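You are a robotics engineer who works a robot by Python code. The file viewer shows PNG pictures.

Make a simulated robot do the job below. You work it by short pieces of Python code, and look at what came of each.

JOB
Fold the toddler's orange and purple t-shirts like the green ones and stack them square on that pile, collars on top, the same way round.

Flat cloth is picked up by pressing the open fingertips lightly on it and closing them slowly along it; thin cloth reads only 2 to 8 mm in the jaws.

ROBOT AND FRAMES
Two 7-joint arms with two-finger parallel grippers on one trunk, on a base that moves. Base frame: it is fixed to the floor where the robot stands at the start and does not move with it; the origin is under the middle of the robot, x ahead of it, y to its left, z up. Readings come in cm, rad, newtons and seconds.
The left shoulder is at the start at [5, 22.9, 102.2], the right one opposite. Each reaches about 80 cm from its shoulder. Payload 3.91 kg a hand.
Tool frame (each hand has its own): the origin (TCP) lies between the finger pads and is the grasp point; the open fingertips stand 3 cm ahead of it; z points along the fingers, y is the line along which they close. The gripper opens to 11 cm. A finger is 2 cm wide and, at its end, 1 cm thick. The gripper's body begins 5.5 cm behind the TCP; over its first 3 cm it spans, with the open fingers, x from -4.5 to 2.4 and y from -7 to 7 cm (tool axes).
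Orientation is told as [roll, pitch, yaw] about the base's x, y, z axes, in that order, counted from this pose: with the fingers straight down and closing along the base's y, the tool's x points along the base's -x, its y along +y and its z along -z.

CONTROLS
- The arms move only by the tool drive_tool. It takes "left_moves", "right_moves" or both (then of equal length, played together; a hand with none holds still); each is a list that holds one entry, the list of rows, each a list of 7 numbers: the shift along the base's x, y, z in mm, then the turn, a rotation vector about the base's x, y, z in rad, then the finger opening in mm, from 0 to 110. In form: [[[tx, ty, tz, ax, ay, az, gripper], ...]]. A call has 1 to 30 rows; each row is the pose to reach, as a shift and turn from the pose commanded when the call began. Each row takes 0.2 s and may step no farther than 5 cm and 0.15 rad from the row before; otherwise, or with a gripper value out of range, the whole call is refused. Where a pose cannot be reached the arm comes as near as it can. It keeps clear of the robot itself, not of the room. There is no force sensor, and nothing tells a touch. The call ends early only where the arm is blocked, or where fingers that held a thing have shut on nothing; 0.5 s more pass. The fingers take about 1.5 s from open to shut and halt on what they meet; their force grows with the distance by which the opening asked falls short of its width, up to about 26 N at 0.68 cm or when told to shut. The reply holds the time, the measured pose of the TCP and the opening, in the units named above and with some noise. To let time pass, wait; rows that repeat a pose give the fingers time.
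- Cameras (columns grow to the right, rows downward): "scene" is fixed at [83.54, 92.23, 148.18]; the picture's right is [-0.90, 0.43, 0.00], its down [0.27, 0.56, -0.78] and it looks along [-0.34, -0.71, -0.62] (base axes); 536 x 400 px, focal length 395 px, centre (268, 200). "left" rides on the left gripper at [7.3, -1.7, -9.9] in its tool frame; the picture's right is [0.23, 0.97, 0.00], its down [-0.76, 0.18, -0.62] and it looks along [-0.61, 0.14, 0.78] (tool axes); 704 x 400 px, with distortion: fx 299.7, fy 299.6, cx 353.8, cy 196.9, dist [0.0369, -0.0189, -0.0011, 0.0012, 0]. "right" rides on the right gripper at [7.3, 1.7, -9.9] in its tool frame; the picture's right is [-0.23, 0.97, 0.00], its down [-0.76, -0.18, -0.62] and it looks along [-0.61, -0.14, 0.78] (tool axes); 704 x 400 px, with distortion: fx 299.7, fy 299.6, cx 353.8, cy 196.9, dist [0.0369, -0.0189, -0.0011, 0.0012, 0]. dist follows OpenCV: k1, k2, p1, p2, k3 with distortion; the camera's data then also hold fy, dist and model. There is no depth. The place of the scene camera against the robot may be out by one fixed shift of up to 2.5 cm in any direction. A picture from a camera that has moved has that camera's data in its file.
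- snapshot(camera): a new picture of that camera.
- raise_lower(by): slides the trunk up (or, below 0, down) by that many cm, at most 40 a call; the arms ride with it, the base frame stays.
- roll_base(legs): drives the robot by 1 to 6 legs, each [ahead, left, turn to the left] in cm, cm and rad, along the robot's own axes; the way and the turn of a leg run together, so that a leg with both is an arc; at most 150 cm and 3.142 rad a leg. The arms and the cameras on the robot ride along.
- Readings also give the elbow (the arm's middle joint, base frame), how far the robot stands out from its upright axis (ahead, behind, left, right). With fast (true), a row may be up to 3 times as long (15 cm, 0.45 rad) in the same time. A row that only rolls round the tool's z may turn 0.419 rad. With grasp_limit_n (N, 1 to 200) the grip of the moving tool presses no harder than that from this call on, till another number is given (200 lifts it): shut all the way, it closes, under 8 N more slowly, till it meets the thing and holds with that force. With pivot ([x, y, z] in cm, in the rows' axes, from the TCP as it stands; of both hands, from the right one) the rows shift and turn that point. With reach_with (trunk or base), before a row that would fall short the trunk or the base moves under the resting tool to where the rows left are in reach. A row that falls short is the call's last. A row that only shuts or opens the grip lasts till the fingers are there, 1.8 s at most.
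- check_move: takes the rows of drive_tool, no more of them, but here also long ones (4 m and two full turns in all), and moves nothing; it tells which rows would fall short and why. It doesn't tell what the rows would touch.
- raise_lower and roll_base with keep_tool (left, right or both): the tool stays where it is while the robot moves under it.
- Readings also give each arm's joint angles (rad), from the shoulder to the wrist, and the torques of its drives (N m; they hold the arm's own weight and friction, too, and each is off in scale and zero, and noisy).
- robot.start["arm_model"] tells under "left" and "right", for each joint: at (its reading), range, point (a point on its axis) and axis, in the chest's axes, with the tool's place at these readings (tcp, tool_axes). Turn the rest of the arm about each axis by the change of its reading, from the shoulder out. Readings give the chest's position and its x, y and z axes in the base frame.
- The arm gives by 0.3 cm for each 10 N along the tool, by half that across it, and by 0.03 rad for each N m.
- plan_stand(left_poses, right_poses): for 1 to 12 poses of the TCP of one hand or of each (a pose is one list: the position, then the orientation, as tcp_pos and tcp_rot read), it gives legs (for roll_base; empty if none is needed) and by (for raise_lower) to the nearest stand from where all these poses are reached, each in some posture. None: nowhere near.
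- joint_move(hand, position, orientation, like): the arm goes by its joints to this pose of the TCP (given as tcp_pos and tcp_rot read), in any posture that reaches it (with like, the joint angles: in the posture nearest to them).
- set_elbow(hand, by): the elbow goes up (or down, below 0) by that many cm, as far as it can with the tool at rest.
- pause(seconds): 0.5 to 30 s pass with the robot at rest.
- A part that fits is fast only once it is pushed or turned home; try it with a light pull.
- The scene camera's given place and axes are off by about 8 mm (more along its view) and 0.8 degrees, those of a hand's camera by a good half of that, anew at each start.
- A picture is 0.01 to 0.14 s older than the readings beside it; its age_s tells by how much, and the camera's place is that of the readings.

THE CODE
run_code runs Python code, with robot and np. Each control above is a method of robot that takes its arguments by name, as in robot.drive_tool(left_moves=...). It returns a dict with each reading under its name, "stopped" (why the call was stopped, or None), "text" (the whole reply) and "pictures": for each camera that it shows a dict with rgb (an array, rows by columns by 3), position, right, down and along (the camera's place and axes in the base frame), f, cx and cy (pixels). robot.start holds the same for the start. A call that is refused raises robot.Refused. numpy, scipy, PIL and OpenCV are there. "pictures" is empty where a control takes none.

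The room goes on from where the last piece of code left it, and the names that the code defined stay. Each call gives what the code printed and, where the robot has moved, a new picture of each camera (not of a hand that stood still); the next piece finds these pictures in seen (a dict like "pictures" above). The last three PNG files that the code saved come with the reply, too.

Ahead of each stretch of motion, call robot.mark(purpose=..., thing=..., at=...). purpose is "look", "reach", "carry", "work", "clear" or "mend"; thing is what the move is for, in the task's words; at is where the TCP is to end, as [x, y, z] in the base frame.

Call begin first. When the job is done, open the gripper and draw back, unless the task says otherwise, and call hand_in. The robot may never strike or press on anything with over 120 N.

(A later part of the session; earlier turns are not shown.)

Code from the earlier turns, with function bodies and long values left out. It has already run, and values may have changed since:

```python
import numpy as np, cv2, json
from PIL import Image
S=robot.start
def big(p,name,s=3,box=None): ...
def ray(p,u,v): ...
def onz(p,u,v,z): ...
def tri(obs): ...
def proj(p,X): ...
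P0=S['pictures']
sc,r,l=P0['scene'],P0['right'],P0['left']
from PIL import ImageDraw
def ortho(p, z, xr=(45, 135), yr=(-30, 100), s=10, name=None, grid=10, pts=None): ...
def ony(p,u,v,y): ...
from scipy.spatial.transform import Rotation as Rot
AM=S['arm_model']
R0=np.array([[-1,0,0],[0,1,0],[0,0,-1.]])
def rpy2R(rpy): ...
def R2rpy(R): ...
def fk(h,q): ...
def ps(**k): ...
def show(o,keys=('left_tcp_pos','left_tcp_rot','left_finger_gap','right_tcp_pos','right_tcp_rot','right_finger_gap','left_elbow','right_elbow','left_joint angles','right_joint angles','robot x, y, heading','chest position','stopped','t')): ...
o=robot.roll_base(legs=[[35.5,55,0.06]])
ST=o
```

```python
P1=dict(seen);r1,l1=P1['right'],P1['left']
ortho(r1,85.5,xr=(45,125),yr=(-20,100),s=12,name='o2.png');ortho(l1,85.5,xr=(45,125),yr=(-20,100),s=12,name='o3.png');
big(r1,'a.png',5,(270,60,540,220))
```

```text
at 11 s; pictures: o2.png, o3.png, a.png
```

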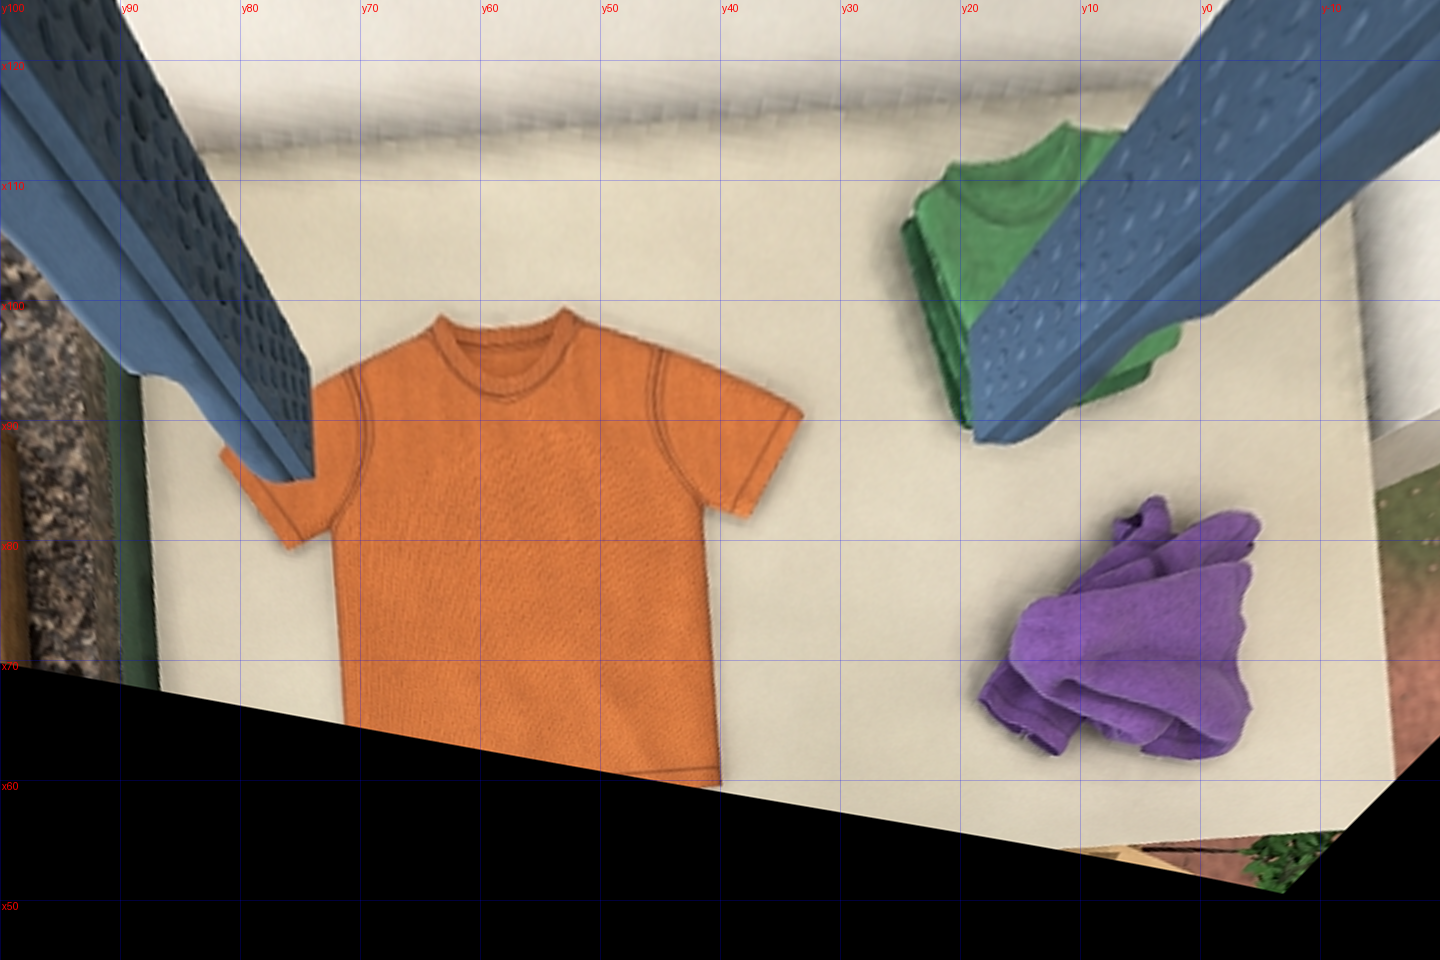

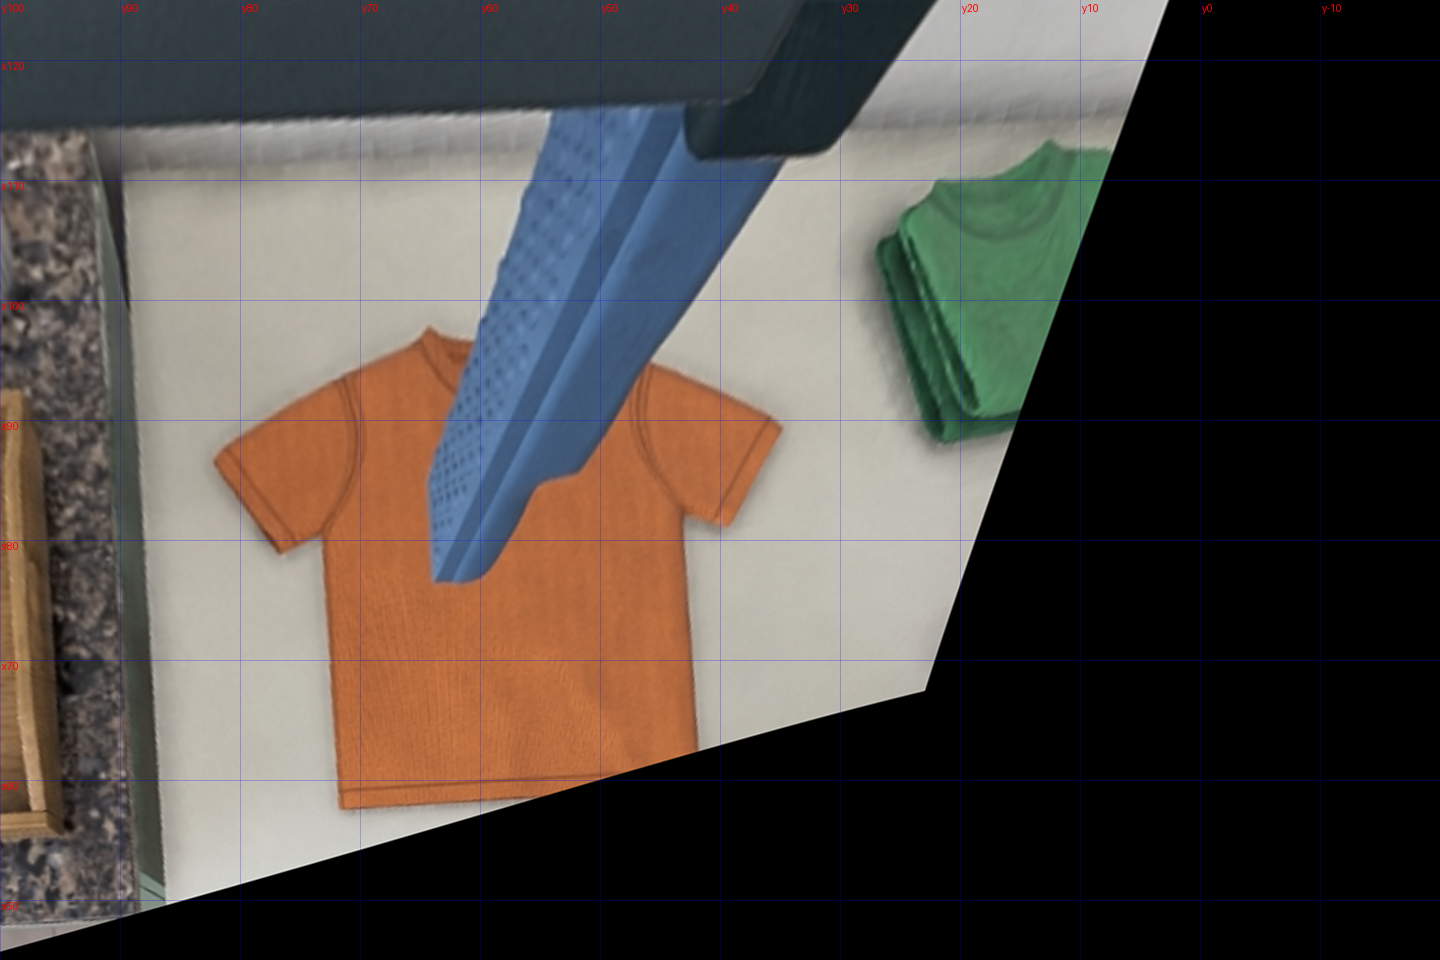

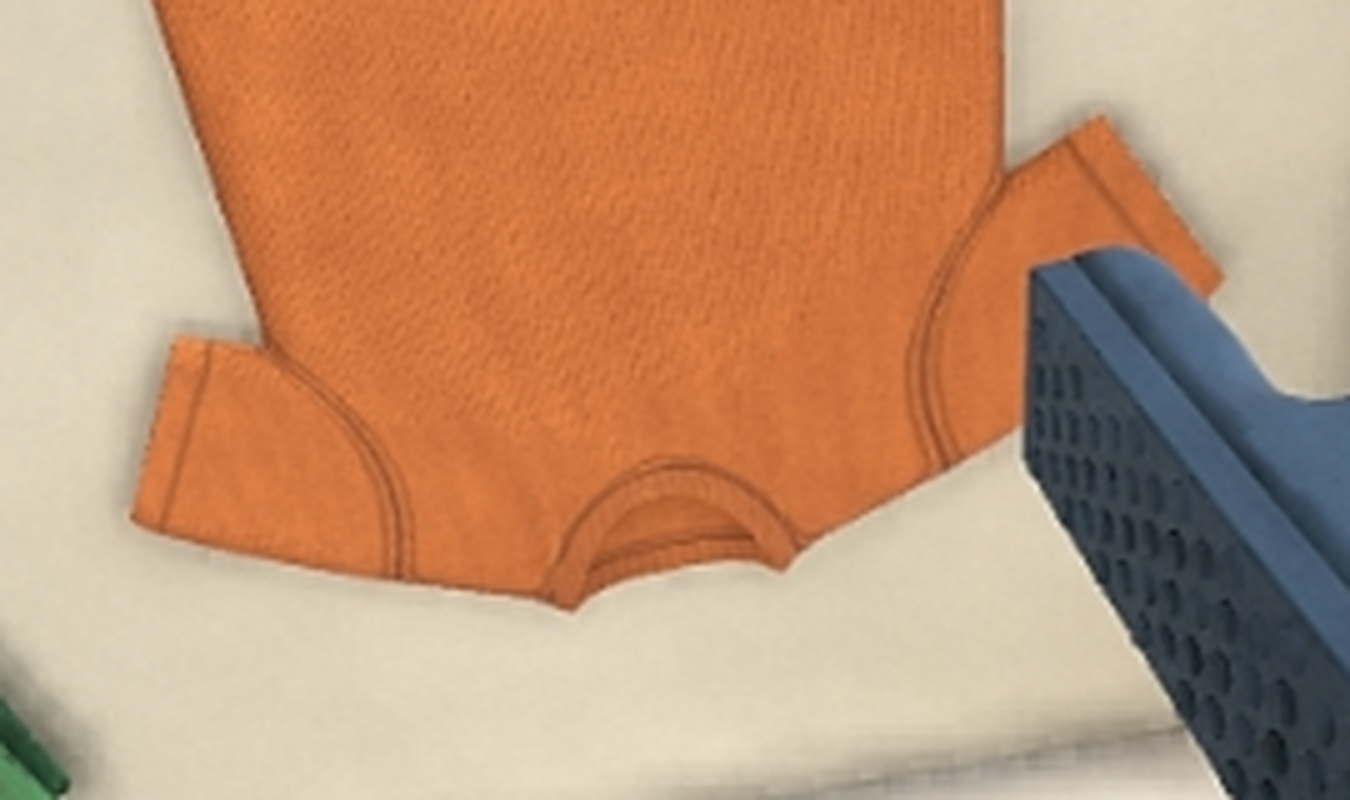

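```python
def tiles(items,name,half=12,z=12,cols=6):
    T=[]
    for lab,p,u,v in items:
        u0,v0=int(round(u)),int(round(v))
        im=Image.fromarray(p['rgb']).crop((u0-half,v0-half,u0+half+1,v0+half+1)).resize(((2*half+1)*z,)*2,Image.BICUBIC)
        d=ImageDraw.Draw(im);a,b=(u-u0+half+.5)*z,(v-v0+half+.5)*z
        d.line([a-8,b,a+8,b],fill=(0,0,255));d.line([a,b-8,a,b+8],fill=(0,0,255));d.text((2,2),'%s %.1f %.1f'%(lab,u,v),fill=(0,0,0))
        T.append(im)
    w=T[0].width;rows=(len(T)+cols-1)//cols
    I=Image.new('RGB',(w*cols,w*rows))
    for i,t in enumerate(T): I.paste(t,((i%cols)*w,(i//cols)*w))
    I.save(name)
V={'sc':sc,'r0':r,'l0':l,'r1':r1,'l1':l1}
OB=[('A','sc',266.7,263.7),('A','r0',618.7,141),('A','l0',362,226),('A','r1',281.5,3),
('B','sc',360,389.5),('B','l1',300.5,26),
('C','sc',110,289.5),('C','r1',295.8,163.4),('C','l1',103,133.5),
('D','sc',159.3,290.5),('D','r1',304.5,127),('D','l1',119,102),
('E','sc',158.3,308.3),('E','r1',322.6,128.6),('E','l1',140,111),
('F','r1',514.6,115),('F','l1',324.5,175),('G','r1',490.3,82.5),('G','l1',306,139.5),
('H','r1',470.2,94.5),('H','l1',290.5,142.5),('I','r1',426.5,174),('I','l1',243,192.5),
('J','sc',199,141.6),('J','r0',283,187),('J','l0',46,154.5)]
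tiles([(a+b,V[b],u,v) for a,b,u,v in OB],'a.png',half=9,z=12,cols=7)
```

```text
at 11 s; pictures: a.png
```

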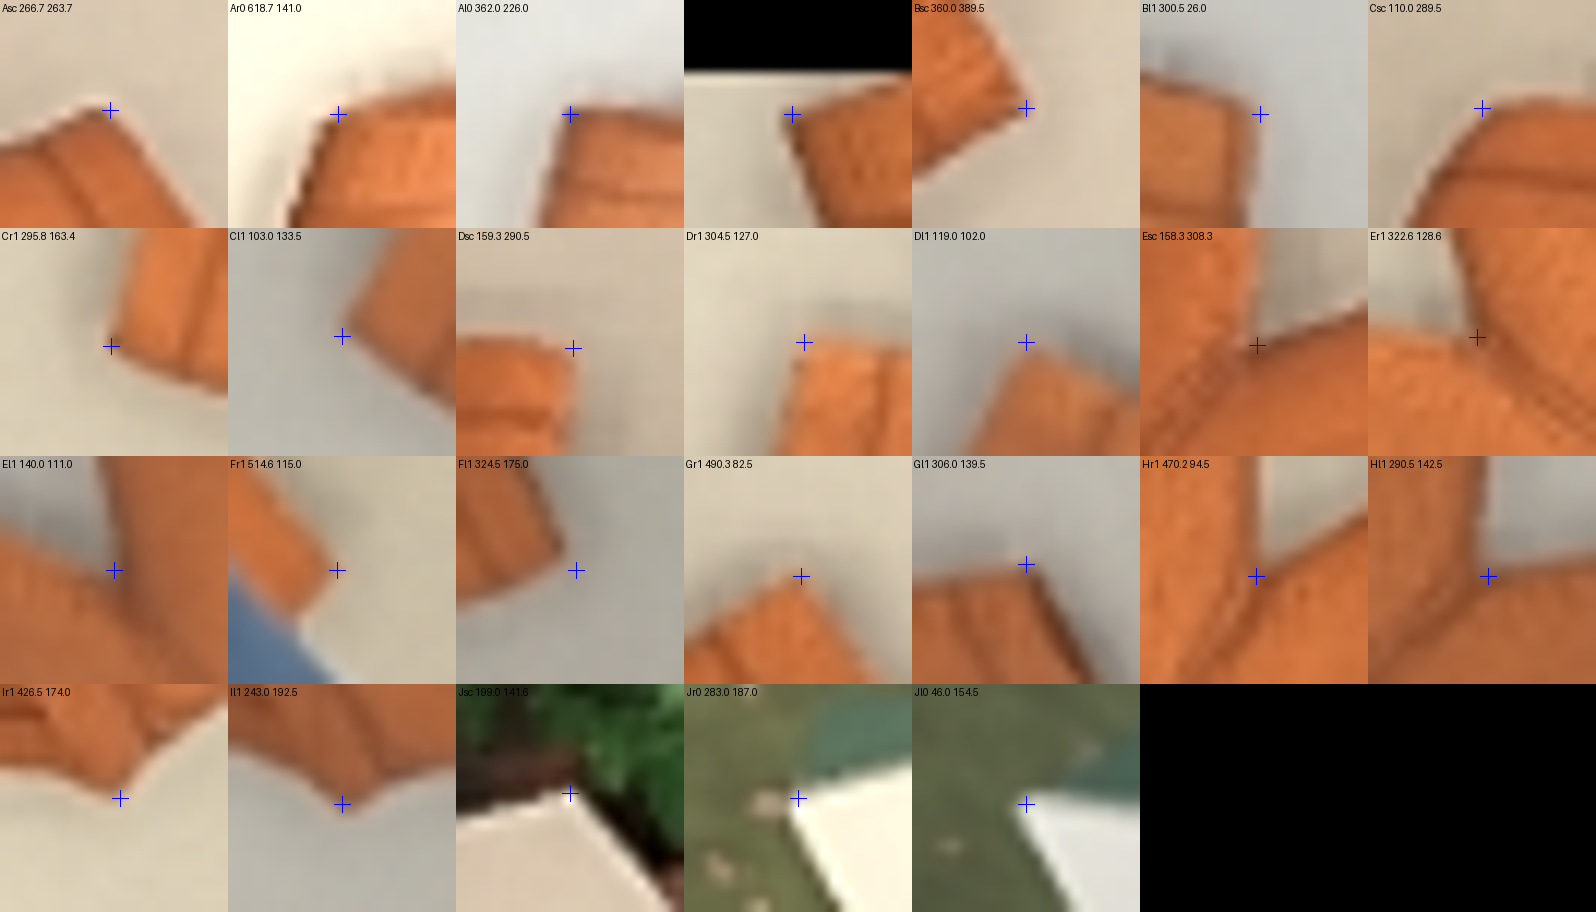

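```python
from scipy.optimize import least_squares
OB=[('A','sc',266.3,263.0),('A','r0',617.8,141),('A','l0',361.6,225.5),('A','r1',280.5,2.8),
('B','sc',360,389.6),('B','l1',299.8,25),
('C','sc',110,289.0),('C','r1',295.6,163.5),('C','l1',103.2,133.0),
('D','sc',159.6,290.0),('D','r1',304.3,126.4),('D','l1',119,101.8),
('E','sc',157.8,308.3),('E','r1',322.9,129.0),('E','l1',140.8,113),
('F','r1',514.8,114.8),('F','l1',323.9,173.6),('G','r1',490.2,82.0),('G','l1',306.5,139.8),
('H','r1',470.3,94.0),('H','l1',289.7,141.9),('I','r1',426.1,173.7),('I','l1',243.4,193.4),
('J','sc',199,141.4),('J','r0',282.3,187.3),('J','l0',45.3,153.8)]
def corr(p,c,kind):
    # c: 3 rot (camera axes), 3 shift (camera axes)
    M=np.array([p['right'],p['down'],p['along']],float).T
    q=dict(p);M2=M@Rot.from_rotvec(c[:3]).as_matrix()
    q['right'],q['down'],q['along']=M2.T;q['position']=np.array(p['position'])+M@c[3:6]
    return q
names=sorted({a for a,*_ in OB})
X0={a:onz(V[b],u,v,85.5) for a,b,u,v in OB}
def unpack(x):
    C={'s':x[0:6],'r':x[6:12],'l':x[12:18]};zt=x[18];off=x[19:25]
    X={a:x[25+3*i:28+3*i] for i,a in enumerate(names)}
    return C,zt,off,X
def res(x):
    C,zt,off,X=unpack(x);R=[]
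    for a,b,u,v in OB:
        p=corr(V[b],C[b[0]],b[0])
        if b[1]=='1': p['position']=p['position']+(off[:3] if b[0]=='r' else off[3:])
        uu,vv=proj(p,X[a]);R+=[(uu-u)/0.6,(vv-v)/0.6]
    R+=list(C['s'][:3]/0.01)+list(C['s'][3:]/1.3)
    for k in'rl': R+=list(C[k][:3]/0.006)+list(C[k][3:]/0.35)
    R+=list(off/np.array([.2,.2,.05,.2,.2,.05]))
    for a in names: R.append((X[a][2]-zt-(0 if a=='J' else 0.5))/(0.05 if a=='J' else 0.25))
    return np.array(R,float)
x0=np.concatenate([np.zeros(18),[85.5],np.zeros(6)]+[X0[a] for a in names])
sol=least_squares(res,x0);C,zt,off,X=unpack(sol.x)
cov=np.linalg.inv(sol.jac.T@sol.jac)
np.set_printoptions(suppress=True,precision=3,linewidth=160)
print(C,zt,np.sqrt(cov[18,18]),off);print({a:X[a].round(1) for a in X});print(sol.fun[:2*len(OB)].round(1))
# fingertip check
for h,p in(('right',r),('left',l)):
    R=rpy2R(S[h+'_tcp_rot']);t=np.array(S[h+'_tcp_pos'])
    for y in(-5.5,5.5):
        for x in(-1,1):
            print(h,x,y,np.array(proj(p,t+R@[x,y,3]))*2,np.array(proj(corr(p,C[h[0]],0),t+R@[x,y,3]))*2)
```

```text
{'s': array([ 0.004,  0.   , -0.005, -0.423,  0.146,  0.66 ]), 'r': array([ 0.001, -0.   ,  0.002,  0.285, -0.234,  0.398]), 'l': array([-0.001, -0.008, -0.007, -0.186,  0.165, -0.502])} 85.8667951734553 0.355051220867283 [ 0.025  0.052 -0.003 -0.014 -0.015  0.005]
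{'A': array([59.4, 40.6, 86.4]), 'B': array([57.6, 70.8, 86.4]), 'C': array([89.7, 33.7, 86.3]), 'D': array([81.1, 38.4, 86.5]), 'E': array([82.5, 42.1, 86.3]), 'F': array([86.4, 81.5, 86.4]), 'G': array([78.7, 75.9, 86.4]), 'H': array([80.4, 72.4, 86.3]), 'I': array([97.9, 63.4, 86.4]), 'J': array([ 56.3, -14.5,  85.9])}
[-0.4 -0.4 -0.2 -0.1  0.1 -0.1  0.4 -0.2  0.   0.  -0.   0.   0.3 -0.  -0.4  0.   0.2  0.5  0.2  0.7 -0.1  0.1 -0.4  0.  -0.3 -0.3  0.5 -0.1 -0.  -0.3 -0.3
 -0.1  0.3  0.2 -0.2  0.2  0.3 -0.2  0.1 -0.1 -0.1  0.1  0.1  0.1 -0.1 -0.1  0.1 -0.1  0.3 -0.  -0.2  0.1]
right -1 -5.5 [517.903 378.18 ] [502.458 387.918]
right 1 -5.5 [483.723 315.383] [465.877 324.207]
right -1 5.5 [940.524 295.103] [934.934 302.542]
right 1 5.5 [941.603 216.946] [935.262 222.746]
left -1 -5.5 [475.833 296.552] [497.474 291.72 ]
left 1 -5.5 [474.779 219.074] [498.297 216.984]
left -1 5.5 [896.384 378.388] [903.268 373.767]
left 1 5.5 [930.373 315.775] [936.911 312.737]
at 11 s; pictures: none, as the robot has not moved
```

```python
CC={'scene':C['s'].copy(),'right':C['r'].copy(),'left':C['l'].copy()}
def cam(name,p=None): return corr(seen[name] if p is None else p,CC[name],0)
bx,by_,bh=28.27,46.8,0.051
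def ps2(**k):
    o=robot.plan_stand(**k)
    if o['legs'] is None: return None
    x,y,h=bx,by_,bh;out=[]
    for a,b,t in o['legs']:
        x+=a*np.cos(h+t/2)-b*np.sin(h+t/2);y+=a*np.sin(h+t/2)+b*np.cos(h+t/2);h+=t
    return np.round([x,y,h,o['by']],2),o['legs']
for y in(60,45,30,15,5):
    for x in(88,91,94,97,100):
        print(y,x,ps2(left_poses=[[x,y+18,89,0,0,0]],right_poses=[[x,y-18,89,0,0,0]]))
scC,r1C,l1C=cam('scene',sc),cam('right',r1),cam('left',l1)
big(r1,'a.png',8,(175,155,300,255));big(l1,'b.png',8,(0,95,100,205))
```

```text
60 88 (array([ 27.89,  54.29,   0.05, -10.  ]), [[0.0, 7.5, 0.0]])
60 91 None
60 94 None
60 97 None
60 100 None
45 88 (array([ 28.27,  46.8 ,   0.05, -10.  ]), [])
45 91 None
45 94 None
45 97 None
45 100 None
30 88 None
30 91 None
30 94 None
30 97 None
30 100 None
15 88 (array([ 30.56,   1.86,   0.05, -10.  ]), [[0.0, -45.0, 0.0]])
15 91 (array([ 30.56,   1.86,   0.05, -10.  ]), [[0.0, -45.0, 0.0]])
15 94 None
15 97 None
15 100 None
5 88 (array([ 30.56,   1.86,   0.05, -10.  ]), [[0.0, -45.0, 0.0]])
5 91 (array([ 30.56,   1.86,   0.05, -10.  ]), [[0.0, -45.0, 0.0]])
5 94 None
5 97 None
5 100 None
at 11 s; pictures: scene, a.png, b.png
```

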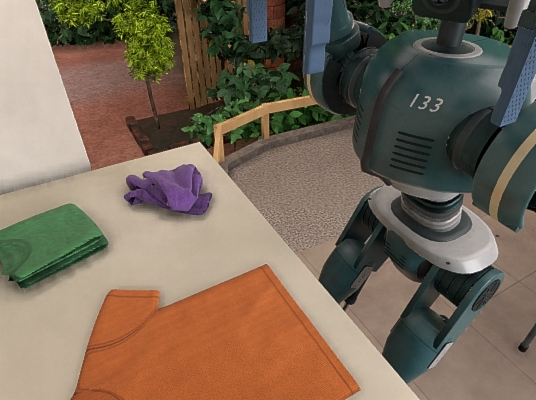

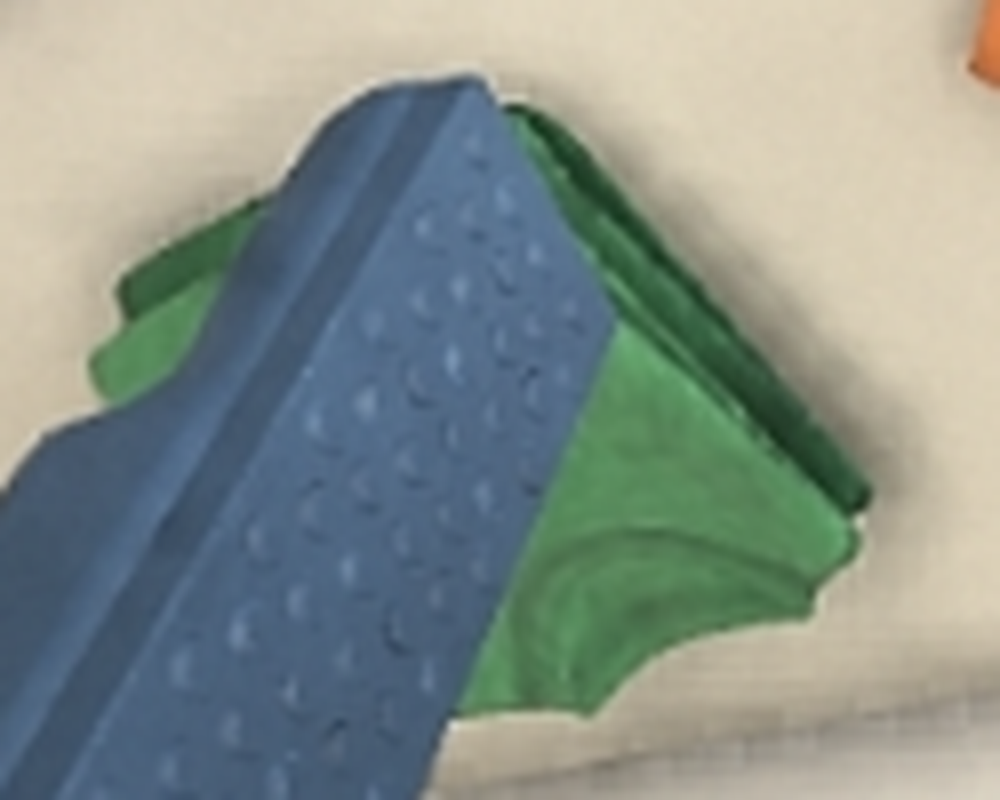

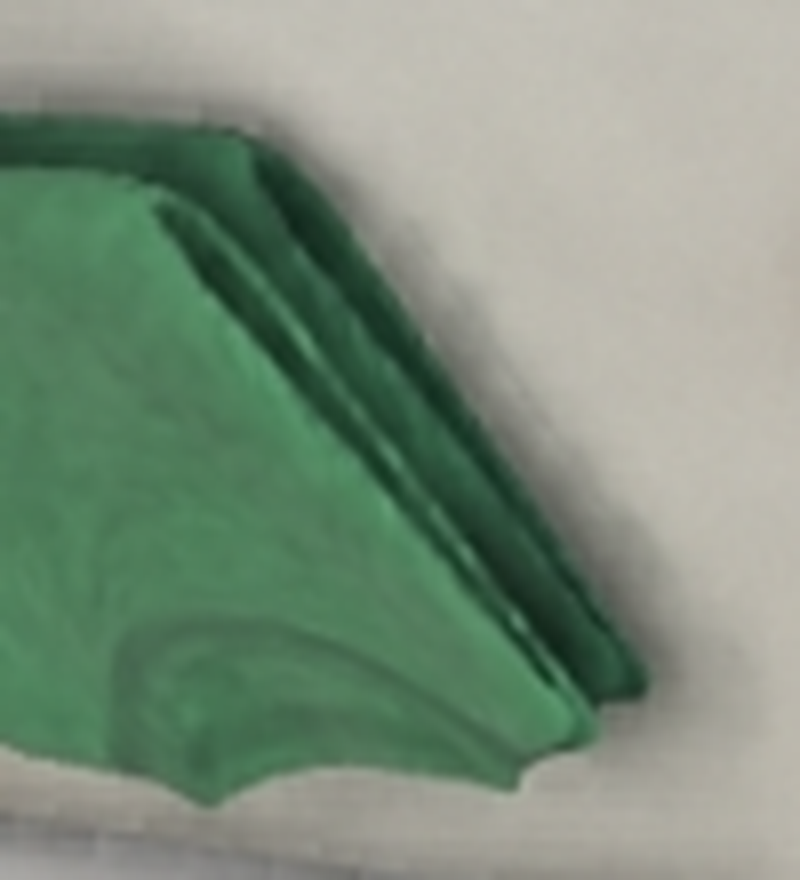

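```python
h=-0.5
print('neckL',tri([(r1C,175+811/8+h,155+615/8+h),(l1C,517/8+h,95+792/8+h),(scC,20/8+h,180+752/8+h)]))
print('neckR',tri([(r1C,175+590/8+h,155+716/8+h),(l1C,212/8+h,95+808/8+h)]))
print('top farL',tri([(r1C,175+852/8+h,155+552/8+h),(l1C,575/8+h,95+738/8+h),(scC,165/8+h,180+778/8+h)]))
print('top nearL',tri([(l1C,150/8+h,95+205/8+h),(scC,812/8+h,180+438/8+h)]))
print('low farL',tri([(r1C,175+872/8+h,155+497/8+h),(l1C,647/8+h,95+688/8+h),(scC,185/8+h,180+862/8+h)]))
print('low nearL',tri([(r1C,175+520/8+h,155+104/8+h),(l1C,250/8+h,95+132/8+h),(scC,866/8+h,180+508/8+h)]))
print('top nearR',tri([(r1C,175+90/8+h,155+365/8+h),(scC,575/8+h,180+190/8+h)]))
ims=[ortho(p,89.3,xr=(82,118),yr=(-5,31),s=16,name='t.png',grid=5) is None or Image.open('t.png').copy() for p in (scC,r1C,l1C)]
I=Image.new('RGB',(576*3,576));[I.paste(m,(576*i,0)) for i,m in enumerate(ims)];I.save('a.png')
for hh in('left','right'):
    m=AM[hh];q=np.zeros(7);R=np.eye(3);ax=[]
    for i in range(7):
        a=np.array(m['axis'][i]);ax.append((R@a).round(2));R=R@Rot.from_rotvec(a*(q[i]-m['at'][i])).as_matrix()
    print(hh,ax)
```

```text
neckL (array([107.8 ,  23.22,  88.82]), [0.09, 0.08, 0.01])
neckR (array([110.74,  14.44,  89.17]), [0.08, 0.08])
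top farL (array([104.64,  25.85,  89.26]), [0.15, 0.06, 0.21])
top nearL (array([89.03, 20.43, 89.43]), [0.11, 0.11])
low farL (array([105.17,  25.67,  86.15]), [0.03, 0.08, 0.1])
low nearL (array([88.28, 20.76, 86.66]), [0.05, 0.06, 0.01])
top nearR (array([94.03,  5.09, 88.37]), [0.02, 0.02])
left [array([ 0., -1.,  0.]), array([1., 0., 0.]), array([-0.,  0.,  1.]), array([-0., -1., -0.]), array([ 0., -0.,  1.]), array([ 0., -1., -0.]), array([ 0., -0.,  1.])]
right [array([ 0., -1.,  0.]), array([-1.,  0., -0.]), array([ 0., -0., -1.]), array([-0., -1.,  0.]), array([ 0., -0., -1.]), array([-0., -1.,  0.]), array([ 0., -0., -1.])]
at 11 s; pictures: t.png, a.png
```

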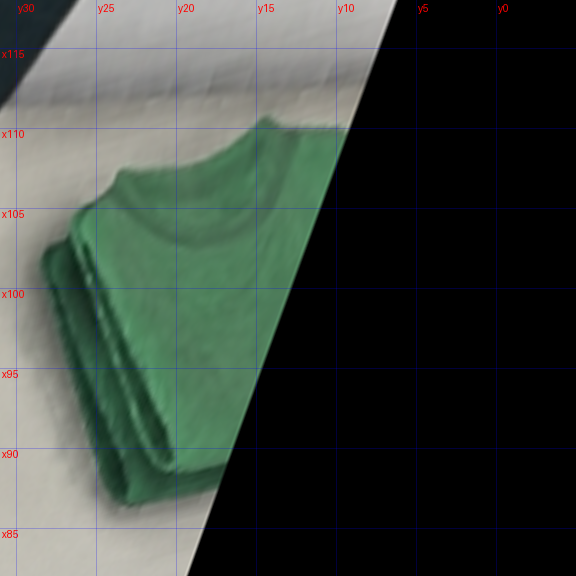

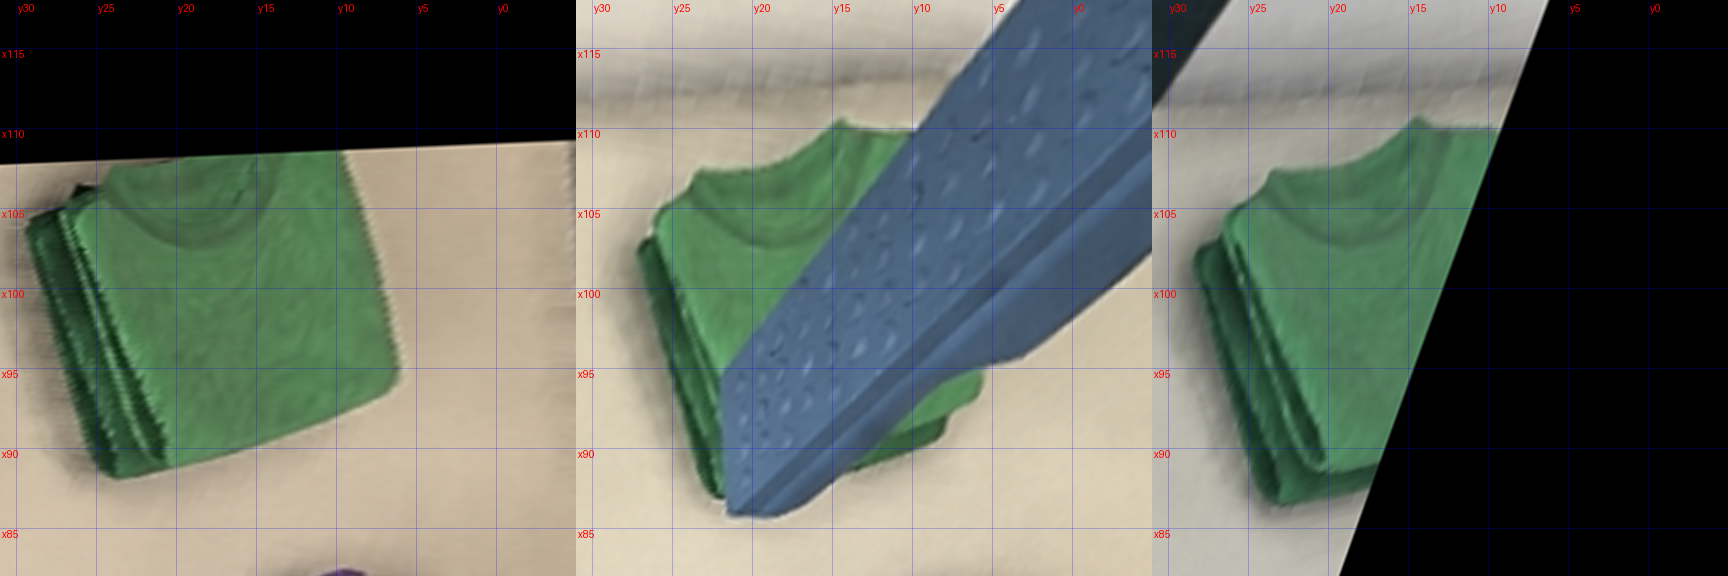

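```python
def Rx(a): c,s=np.cos(a),np.sin(a);return np.array([[1,0,0],[0,c,-s],[0,s,c]])
def Ry(a): c,s=np.cos(a),np.sin(a);return np.array([[c,0,s],[0,1,0],[-s,0,c]])
def Rz(a): c,s=np.cos(a),np.sin(a);return np.array([[c,-s,0],[s,c,0],[0,0,1]])
LIM=np.array(AM['left']['range'])
def wrap(a): return (a+np.pi)%(2*np.pi)-np.pi
def ik_all(h,p,R,n=72):
    """p,R in chest axes; list of (swivel, q, elbow, wrist)"""
    sg=1 if h=='left' else -1
    Sh=np.array([5,22.9*sg,0]);W=p-19*R[:,2];v=W-Sh;d=np.linalg.norm(v)
    a,b=np.hypot(31,2),np.hypot(30,2)
    c=(d*d-a*a-b*b)/(2*a*b)
    if abs(c)>1: return []
    q4=np.arccos(c)-np.arctan2(2,31)-np.arctan2(2,30)
    q4=np.arccos(c)+np.arctan2(2,31)+np.arctan2(2,30)
    best=None
    for cand in (np.arccos(c)+np.arctan2(2,31)+np.arctan2(2,30),np.arccos(c)-np.arctan2(2,31)-np.arctan2(2,30)):
        w0=np.array([2,0,-31])+Ry(-cand)@np.array([-2,0,-30])
        if abs(np.linalg.norm(w0)-d)<1e-3 and LIM[3,0]<=cand<=LIM[3,1] and best is None: best=(cand,w0)
    if best is None: return []
    q4,w0=best;e0=np.array([2,0,-31.])
    u0=w0/d;n0=e0-u0*(e0@u0);n0/=np.linalg.norm(n0);F0=np.array([u0,n0,np.cross(u0,n0)]).T
    u=v/d;dn=np.array([0,0,-1.]);dn=dn-u*(dn@u);dn/=np.linalg.norm(dn);ou=np.cross(dn,u)*(-sg)
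    if ou[1]*sg<0 and u[0]>0: ou=-ou
    out=[]
    for sw in np.linspace(-np.pi,np.pi,n,endpoint=False):
        nn=np.cos(sw)*dn+np.sin(sw)*ou;Rs=np.array([u,nn,np.cross(u,nn)]).T@F0.T
        e=Rot.from_matrix(Rs).as_euler('YXZ')
        for (A,B,Cc) in (e,(e[0]+np.pi,np.pi-e[1],e[2]+np.pi)):
            q1,q2,q3=wrap(-A),wrap(sg*B),wrap(sg*Cc)
            Rw=(Rs@Ry(-q4)).T@R@R0.T
            f=Rot.from_matrix(Rw).as_euler('ZYZ')
            for (D,E,F) in (f,(f[0]+np.pi,-f[1],f[2]+np.pi)):
                q=np.array([q1,q2,q3,q4,wrap(sg*D),-E,wrap(sg*F)])
                if np.all(q>=LIM[:,0]) and np.all(q<=LIM[:,1]): out.append((sw,q,Sh+Rs@e0,W))
    return out
import warnings;warnings.filterwarnings('ignore')
for hh in('left','right'):
    p,R,_=fk(hh,AM[hh]['at']);so=ik_all(hh,p,R,360);b=min(so,key=lambda s:np.abs(s[1]-AM[hh]['at']).sum());print(hh,np.degrees(b[0]),b[1],AM[hh]['at'])
def fam(h,p,rpy):
    so=ik_all(h,np.array(p,float),rpy2R(rpy),24)
    print(h,p,rpy)
    for s in so:
        if s[1][5]>0 and -0.1<s[0]<3.2: print('   ',round(np.degrees(s[0])),s[1].round(2),s[2].round(0))
fam('left',[29,14,-24],[0,0,np.pi/2]);fam('left',[60,14,-24],[0,-.2,np.pi/2]);fam('left',[30,14,20],[0,0,np.pi/2])
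```

```text
left 119.00000000000003 [ 0.239  2.464  0.371  1.71  -0.535  1.914 -2.742] [0.23597, 2.45952, 0.37717, 1.70972, -0.53809, 1.9162, -2.73755]
right 154.0 [ 2.743 -0.044 -2.07   1.088 -0.336  1.806 -2.186] [2.74645, -0.04573, -2.07642, 1.08786, -0.33039, 1.80467, -2.19004]
left [29, 14, -24] [0, 0, 1.5707963267948966]
    60 [ 0.82  0.69 -1.01  2.39 -1.96  1.98 -0.12] [ 24.  41. -16.]
    75 [ 1.12  0.79 -1.31  2.39 -1.84  1.75 -0.03] [ 26.  44. -10.]
    90 [ 1.46  0.81 -1.67  2.39 -1.75  1.51  0.02] [28. 44. -3.]
    105 [ 1.79  0.75 -2.    2.39 -1.67  1.26  0.06] [29. 43.  4.]
    120 [ 2.05  0.62 -2.27  2.39 -1.59  1.02  0.07] [29. 40. 11.]
    120 [-1.1   2.53  0.87  2.39 -1.59  1.02  0.07] [29. 40. 11.]
    135 [ 2.24  0.44 -2.47  2.39 -1.5   0.77  0.07] [28. 35. 16.]
left [60, 14, -24] [0, -0.2, 1.5707963267948966]
    30 [ 1.1   0.01 -0.59  0.9  -2.79  1.95 -1.18] [ 33.  22. -13.]
    45 [ 1.17  0.1  -0.83  0.9  -2.51  1.9  -1.07] [ 34.  24. -11.]
    60 [ 1.26  0.16 -1.08  0.9  -2.25  1.82 -0.98] [35. 26. -8.]
    75 [ 1.37  0.2  -1.33  0.9  -2.01  1.72 -0.92] [35. 27. -6.]
    90 [ 1.48  0.22 -1.59  0.9  -1.77  1.61 -0.88] [36. 28. -3.]
    105 [ 1.6   0.2  -1.85  0.9  -1.53  1.5  -0.87] [36. 27.  0.]
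    120 [ 1.7   0.15 -2.11  0.9  -1.29  1.38 -0.89] [36. 26.  3.]
    135 [ 1.79  0.09 -2.36  0.9  -1.05  1.28 -0.94] [36. 24.  5.]
left [30, 14, 20] [0, 0, 1.5707963267948966]
    120 [ 2.76  0.53 -1.84  1.51 -0.56  1.98 -0.51] [16. 37. 26.]
    135 [ 2.94  0.46 -2.12  1.51 -0.43  1.89 -0.68] [12. 35. 28.]
at 11 s; pictures: none, as the robot has not moved
```

```python
TH=0.06;O=np.array([56.3,-14.5]);ZT=85.9
EA=np.array([np.cos(TH),np.sin(TH),0]);EB=np.array([-np.sin(TH),np.cos(TH),0]);EZ=np.array([0,0,1.])
def T(a,b,h=0): return np.array([O[0],O[1],ZT])+a*EA+b*EB+h*EZ
def toT(X):
    d=np.asarray(X,float)-np.array([O[0],O[1],ZT]);return np.array([d@EA,d@EB,d[2]])
def ori(yaw,pitch=0,roll=0):
    "degrees in table axes: yaw about the tool, then pitch (neg = fingers point away), roll (pos = fingers point left)"
    return Rz(TH)@Rx(np.radians(roll))@Ry(np.radians(pitch))@Rz(np.radians(yaw))@R0
def tip(a,b,h,R,g):
    "pose whose fingertip centre is at table coords a,b,h"
    return (T(a,b,h)-3*R[:,2],R,g)
def chest(o=None):
    o=o or ST;return np.array(o['chest position']),np.array(o['chest axes']).T
def iks(h,pose,n=72,o=None):
    c,A=chest(o);return ik_all(h,A.T@(pose[0]-c),A.T@pose[1],n)
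def like(h,pose,sw=80):
    so=[s for s in iks(h,pose) if s[1][5]<0 and s[1][1]<1.57]
    return min(so,key=lambda s:abs(np.degrees(s[0])-sw))[1]
CMD={}
def sync(o,hs=('left','right')):
    for h in hs: CMD[h]=(np.array(o[h+'_tcp_pos'],float),rpy2R(o[h+'_tcp_rot']),CMD[h][2] if h in CMD else 110)
sync(ST)
def jm(h,pose,sw=80):
    global ST
    q=like(h,pose,sw)
    ST=robot.joint_move(hand=h,position=[float(v) for v in pose[0]],orientation=[float(v) for v in R2rpy(pose[1])],like=[float(v) for v in q])
    CMD[h]=(pose[0],pose[1],CMD[h][2]);print(h,q.round(2),ST[h+'_joint angles'],ST['stopped'])
PL=tip(8.9,83.4,13,ori(-90),40);PR=tip(8.9,56.5,13,ori(90),40)
print(like('left',PL),like('right',PR))
robot.mark(purpose='reach',thing='hem of the orange t-shirt',at=[float(v) for v in PL[0]])
jm('left',PL)
robot.mark(purpose='reach',thing='hem of the orange t-shirt',at=[float(v) for v in PR[0]])
jm('right',PR)
show(ST)
```

```text
[ 1.347  1.024 -1.217  2.314  1.595 -1.768 -0.291] [ 1.448  0.481 -1.355  2.131  1.563 -1.763  0.057]
left [ 1.35  1.02 -1.22  2.31  1.59 -1.77 -0.29] [1.316, 1.018, -1.185, 2.313, 1.587, -1.785, -0.293] None
right [ 1.45  0.48 -1.36  2.13  1.56 -1.76  0.06] [1.436, 0.482, -1.342, 2.135, 1.557, -1.77, 0.058] None
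left_tcp_pos [60.18, 69.28, 101.88]
left_tcp_rot [-0.002, 0.0, -1.513]
left_finger_gap 10.99
right_tcp_pos [61.74, 42.38, 101.91]
right_tcp_rot [0.0, -0.003, 1.63]
right_finger_gap 10.99
left_elbow [48.3, 96.09, 114.5]
right_elbow [63.2, 12.91, 114.9]
left_joint angles [1.318, 1.018, -1.183, 2.311, 1.59, -1.785, -0.293]
right_joint angles [1.436, 0.482, -1.342, 2.135, 1.557, -1.77, 0.058]
robot x, y, heading [28.32, 46.94, 0.047]
chest position [28.25, 46.73, 118.22]
stopped None
t 21.3
at 21 s; pictures: scene, right, left
```

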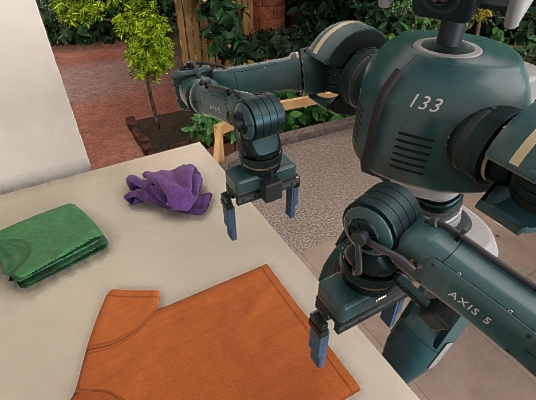

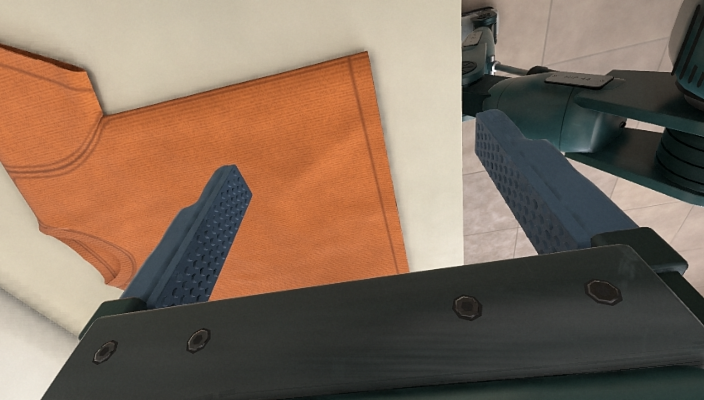

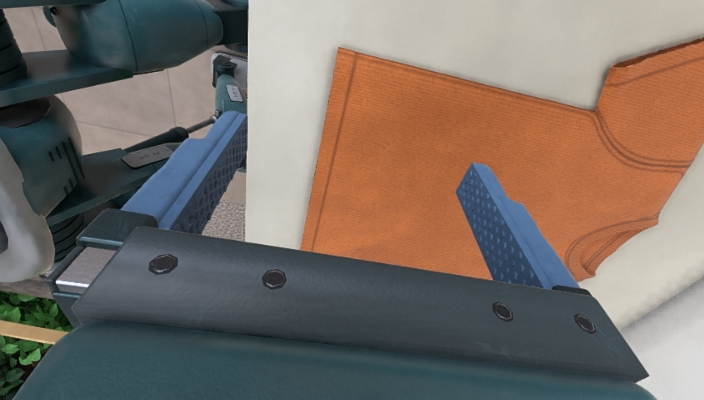

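```python
P2=dict(seen);V['r2']=P2['right'];V['l2']=P2['left'];ST2=ST
NEW=[('A','r2',367.5,50.5),('E','r2',103,116),('D','r2',86,70),('I','r2',108,286),('K','r2',39,230),
('B','l2',338,46.5),('H','l2',594,110),('G','l2',611,68),('I','l2',658,226),('K','l2',594,277),('K','r1',384.3,181.6)]
tiles([(a+b,V[b],u,v) for a,b,u,v in NEW]+[('tipRf',P2['scene'],234,239),('tipRn',P2['scene'],293,217),('tipLf',P2['scene'],318,365)],'a.png',half=9,z=12,cols=7)
for a,b,u,v in NEW:
    if a in X: print(a,b,onz(corr(V[b],C[b[0]],0),u,v,86.4).round(2),X[a].round(2))
for h in('left','right'):
    p,R,_=CMD[h]
    for y in(-6,6): print(h,y,np.round(proj(scC,p+R@[0,y,3]),1))
```

```text
A r2 [60.09 40.79 86.4 ] [59.44 40.6  86.41]
E r2 [83.34 42.12 86.4 ] [82.46 42.13 86.32]
D r2 [82.06 38.49 86.4 ] [81.13 38.35 86.48]
I r2 [99.41 64.28 86.4 ] [97.91 63.42 86.36]
B l2 [57.83 70.92 86.4 ] [57.57 70.84 86.36]
H l2 [80.61 72.27 86.4 ] [80.41 72.39 86.33]
G l2 [79.25 75.51 86.4 ] [78.74 75.9  86.43]
I l2 [97.96 62.93 86.4 ] [97.91 63.42 86.36]
left -6 [384.6 324.4]
left 6 [314.8 362.8]
right -6 [229.  237.7]
right 6 [286.8 216.5]
at 21 s; pictures: a.png
```

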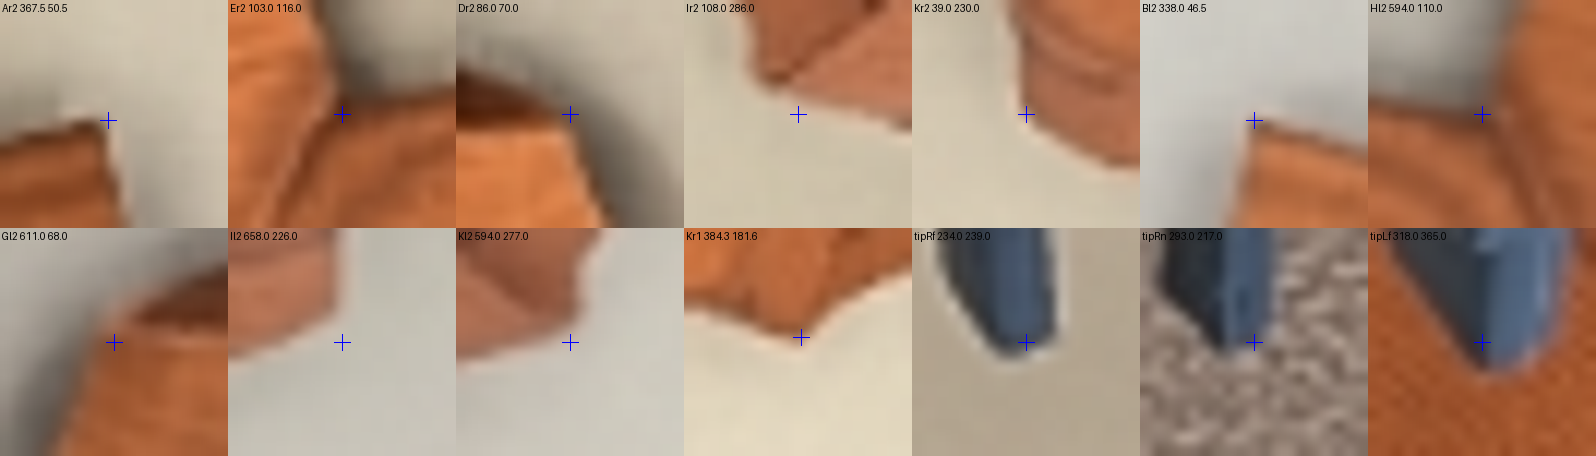

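```python
OB2=OB+[('A','r2',366.9,50.4),('E','r2',102.6,114.6),('D','r2',86,70.5),('I','r2',105,284),('K','r2',38.7,230.4),
('B','l2',338,46.6),('H','l2',594.5,109.7),('G','l2',611,66.5),('I','l2',657.6,223.8),('K','l2',595,275.3),('K','r1',384,182)]
V['s2']=P2['scene']
names=sorted({a for a,*_ in OB2});X0={a:onz(V[b],u,v,86.3) for a,b,u,v in OB2}
views=['r0','l0','r1','l1','r2','l2']
FT=[('r',-1,-1,251.2,193),('r',1,-1,234.2,164.2),('r',-1,1,474.7,149.7),('r',1,1,475.7,113.7),('l',-1,-1,247.2,148.7),('l',1,-1,247.2,114.7),('l',-1,1,455.7,192.2),('l',1,1,473.2,162.7)]
SF=[('right',-1,232.6,240.3),('right',1,290.5,218),('left',1,318.3,367.8)]
def unpack(x):
    C={'s':x[0:6],'r':x[6:12],'l':x[12:18]};zt=x[18];off={v:x[19+6*i:25+6*i] for i,v in enumerate(views)};fg=x[55:58]
    X={a:x[58+3*i:61+3*i] for i,a in enumerate(names)}
    return C,zt,off,fg,X
def res(x):
    C,zt,off,fg,X=unpack(x);R=[]
    for a,b,u,v in OB2:
        p=corr(V[b],C[b[0]],b[0])
        if b in off: p=corr(p,off[b],0)
        uu,vv=proj(p,X[a]);R+=[(uu-u)/0.7,(vv-v)/0.7]
    for k,sx,sy,u,v in FT:
        hh={'r':'right','l':'left'}[k];Rr=rpy2R(S[hh+'_tcp_rot']);t=np.array(S[hh+'_tcp_pos'])
        uu,vv=proj(corr(P0[hh],C[k],0),t+Rr@[sx*fg[0],sy*fg[1],fg[2]]);R+=[(uu-u)/2,(vv-v)/2]
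    for hh,sy,u,v in SF:
        Rr=rpy2R(ST2[hh+'_tcp_rot']);t=np.array(ST2[hh+'_tcp_pos'])
        sx=1 if hh=='left' else -1
        uu,vv=proj(corr(sc,C['s'],0),t+Rr@[sx*fg[0],sy*(fg[1]+(0.6 if (hh,sy)==('right',1) else 0)),fg[2]]);R+=[(uu-u)/2.,(vv-v)/2.]
    R+=list((fg-[1,5.5,3])/[.2,.15,.1])
    R+=list(C['s'][:3]/0.01)+list(C['s'][3:]/1.3)
    for k in'rl': R+=list(C[k][:3]/0.006)+list(C[k][3:]/0.35)
    for v in views: R+=list(off[v]/np.array([.004]*3+[.2]*3))
    for a in names: R.append((X[a][2]-zt-(0 if a=='J' else 0.35))/(0.05 if a=='J' else 0.2))
    return np.array(R,float)
x0=np.concatenate([np.zeros(18),[85.9],np.zeros(36),[1,5.5,3]]+[X0[a] for a in names])
sol=least_squares(res,x0);C,zt,off,fg,X=unpack(sol.x);cov=np.linalg.inv(sol.jac.T@sol.jac)
print(C,zt,np.sqrt(cov[18,18]),off,fg);print({a:toT(X[a]).round(1) for a in X});print(sol.fun[:2*(len(OB2)+11)].round(1))
CC={'scene':C['s'].copy(),'right':C['r'].copy(),'left':C['l'].copy()}
print(toT(onz(cam('right'),366.9,50.4,zt+.3)),toT(onz(cam('left'),338,46.6,zt+.3)))
```

```text
{'s': array([ 0.002, -0.004, -0.001, -0.121,  0.115,  0.492]), 'r': array([-0.001,  0.004,  0.004,  0.06 , -0.275,  0.404]), 'l': array([-0.007, -0.004, -0.006, -0.351, -0.164, -0.555])} 86.02092041949496 0.23185935741012437 {'r0': array([-0.001, -0.   , -0.   ,  0.028,  0.038,  0.104]), 'l0': array([-0.001, -0.002, -0.002, -0.014,  0.062, -0.088]), 'r1': array([-0.002, -0.002,  0.003,  0.039,  0.01 ,  0.132]), 'l1': array([-0.001, -0.003,  0.002, -0.004,  0.073, -0.068]), 'r2': array([ 0.003,  0.006,  0.001,  0.374, -0.113,  0.027]), 'l2': array([-0.002,  0.003, -0.002, -0.076,  0.056, -0.125])} [0.93  5.661 2.985]
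{'A': array([ 6.7, 54.9,  0.5]), 'B': array([ 6.6, 85.2,  0.5]), 'C': array([36.4, 46.1,  0.5]), 'D': array([28.1, 51.4,  0.7]), 'E': array([29.7, 54.8,  0.3]), 'F': array([36.2, 94. ,  0.5]), 'G': array([28.1, 88.8,  0.6]), 'H': array([29.6, 85.3,  0.4]), 'I': array([46.5, 75.2,  0.5]), 'J': array([0.1, 0. , 0.1]), 'K': array([46.6, 65. ,  0.4])}
[-1.  -0.2 -0.2  0.   0.3 -0.   0.6  0.  -0.2  0.1  0.7  0.   0.4  0.2 -0.3  0.1 -0.   0.4  0.7  0.9  0.6 -0.4  0.   0.  -0.9 -0.2 -0.1 -0.1 -0.5 -0.5 -0.3
 -0.1  0.3  0.2 -0.5  0.3 -0.4  0.1  0.5 -0.   0.2  0.5 -0.1 -0.2 -0.4 -0.6  0.4 -0.4  0.4  0.1 -0.3  0.2  0.4 -0.1  0.2  0.4 -0.3 -0.3  0.1 -0.3  0.3  0.1
 -0.2  0.2 -0.2  0.2 -0.1 -0.5  0.4  0.   0.1  0.2 -0.5  0.5 -0.4  0.6 -0.4  0.2 -0.1 -0.1 -0.2 -0.6  0.1  0.1  0.2 -0.1  0.2 -0.8 -0.6  0.1  0.3 -0.3  0.2
  0.1  1.2 -0.7]
[ 7.243 54.947  0.421] [ 6.576 85.284  0.421]
at 21 s; pictures: none, as the robot has not moved
```

```python
from scipy.spatial.transform import Slerp
def interp(A,B,s):
    rv=Rot.from_matrix(B[1]@A[1].T).as_rotvec()
    return (A[0]+(B[0]-A[0])*s,Rot.from_rotvec(rv*s).as_matrix()@A[1],A[2]+(B[2]-A[2])*s)
def dense(L=None,R=None,step=4.0,rstep=0.13):
    "waypoint lists (equal length; None = hold) -> per-row pose lists. step may be a list per segment"
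    W={h:w for h,w in(('left',L),('right',R)) if w is not None};n=len(next(iter(W.values())))
    out={h:[] for h in W};cur={h:CMD[h] for h in W}
    for i in range(n):
        st=step[i] if isinstance(step,(list,tuple)) else step;k=1
        tg={h:(W[h][i] if W[h][i] is not None else cur[h]) for h in W}
        for h in W:
            k=max(k,int(np.ceil(np.linalg.norm(tg[h][0]-cur[h][0])/st-1e-6)),int(np.ceil(Rot.from_matrix(tg[h][1]@cur[h][1].T).magnitude()/rstep-1e-6)))
        for h in W:
            out[h]+=[interp(cur[h],tg[h],(j+1)/k) for j in range(k)];cur[h]=tg[h]
    return out
def rows(h,ps):
    p0,R0_,_=CMD[h]
    return [[[*map(float,(p-p0)*10),*map(float,Rot.from_matrix(R@R0_.T).as_rotvec()),float(np.clip(g,0,110))] for p,R,g in ps]]
def check(L=None,R=None):
    W={h:[w for w in ws] for h,ws in(('left',L),('right',R)) if ws is not None}
    for h in W:
        for i,w in enumerate(W[h]):
            if w is None: W[h][i]=W[h][i-1] if i else CMD[h]
    o=robot.check_move(**{h+'_moves':rows(h,W[h]) for h in W});print(o['text']);return o
def play(D,**kw):
    global ST
    n=len(next(iter(D.values())));nc=int(np.ceil(n/30));m=int(np.ceil(n/nc))
    for i in range(0,n,m):
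        ST=robot.drive_tool(**{h+'_moves':rows(h,D[h][i:i+m]) for h in D},**kw)
        for h in D: CMD[h]=D[h][min(i+m,n)-1]
        bad=ST['stopped'] or 'short' in ST['text']
        if bad:
            print('!!',ST['text'])
            if 'commanded pose is now' in ST['text']: sync(ST,list(D))
            return False
    return True
def go(L=None,R=None,step=4.0,rstep=0.13,**kw): return play(dense(L,R,step,rstep),**kw)
def rep(o=None):
    o=o or ST
    for h in('left','right'):
        p=np.array(o[h+'_tcp_pos']);R=rpy2R(o[h+'_tcp_rot'])
        print(h,'tip',toT(p+3*R[:,2]).round(2),'err',(p-CMD[h][0]).round(2),Rot.from_matrix(R@CMD[h][1].T).as_rotvec().round(3),'gap',o[h+'_finger_gap'],'elb',toT(o[h+'_elbow']).round(0),'q',np.round(o[h+'_joint angles'],2),'tq',o[h+'_joint torques'])
    print('t',o['t'],'chest',o['chest position'],o['stopped'])
def mark(purpose,thing,pose): robot.mark(purpose=purpose,thing=thing,at=[round(float(v),1) for v in pose[0]])
ZT=86.0
GL=tip(9.4,83.7,0,ori(-90),40);GR=tip(9.9,56.5,0,ori(90),40)
def up(P,dz,g=None): return (P[0]+EZ*dz,P[1],P[2] if g is None else g)
mark('reach','hem corners of the orange t-shirt',GL)
go([up(GL,3),up(GL,1.0),up(GL,0.1)],[up(GR,3),up(GR,1.0),up(GR,0.1)],step=[2,1,0.3]);rep()
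```

```text
left tip [ 9.37 83.66  0.23] err [-0.02 -0.03  0.13] [-0.002  0.002 -0.002] gap 3.97 elb [ -3. 111.  24.] q [ 1.05  1.02 -1.36  2.23  1.22 -1.54 -0.38] tq [7.87, 3.04, 4.18, 1.23, 0.04, 0.03, -0.08]
right tip [ 9.91 56.47  0.42] err [ 0.01 -0.03  0.32] [ 0.    -0.002  0.001] gap 4.02 elb [ 7. 27. 24.] q [ 1.28  0.5  -1.6   2.05  1.26 -1.54 -0.02] tq [8.75, -0.53, 3.55, 0.91, -0.14, 0.24, 0.02]
t 23.7 chest [28.2, 46.72, 118.19] None
at 24 s; pictures: scene, right, left
```

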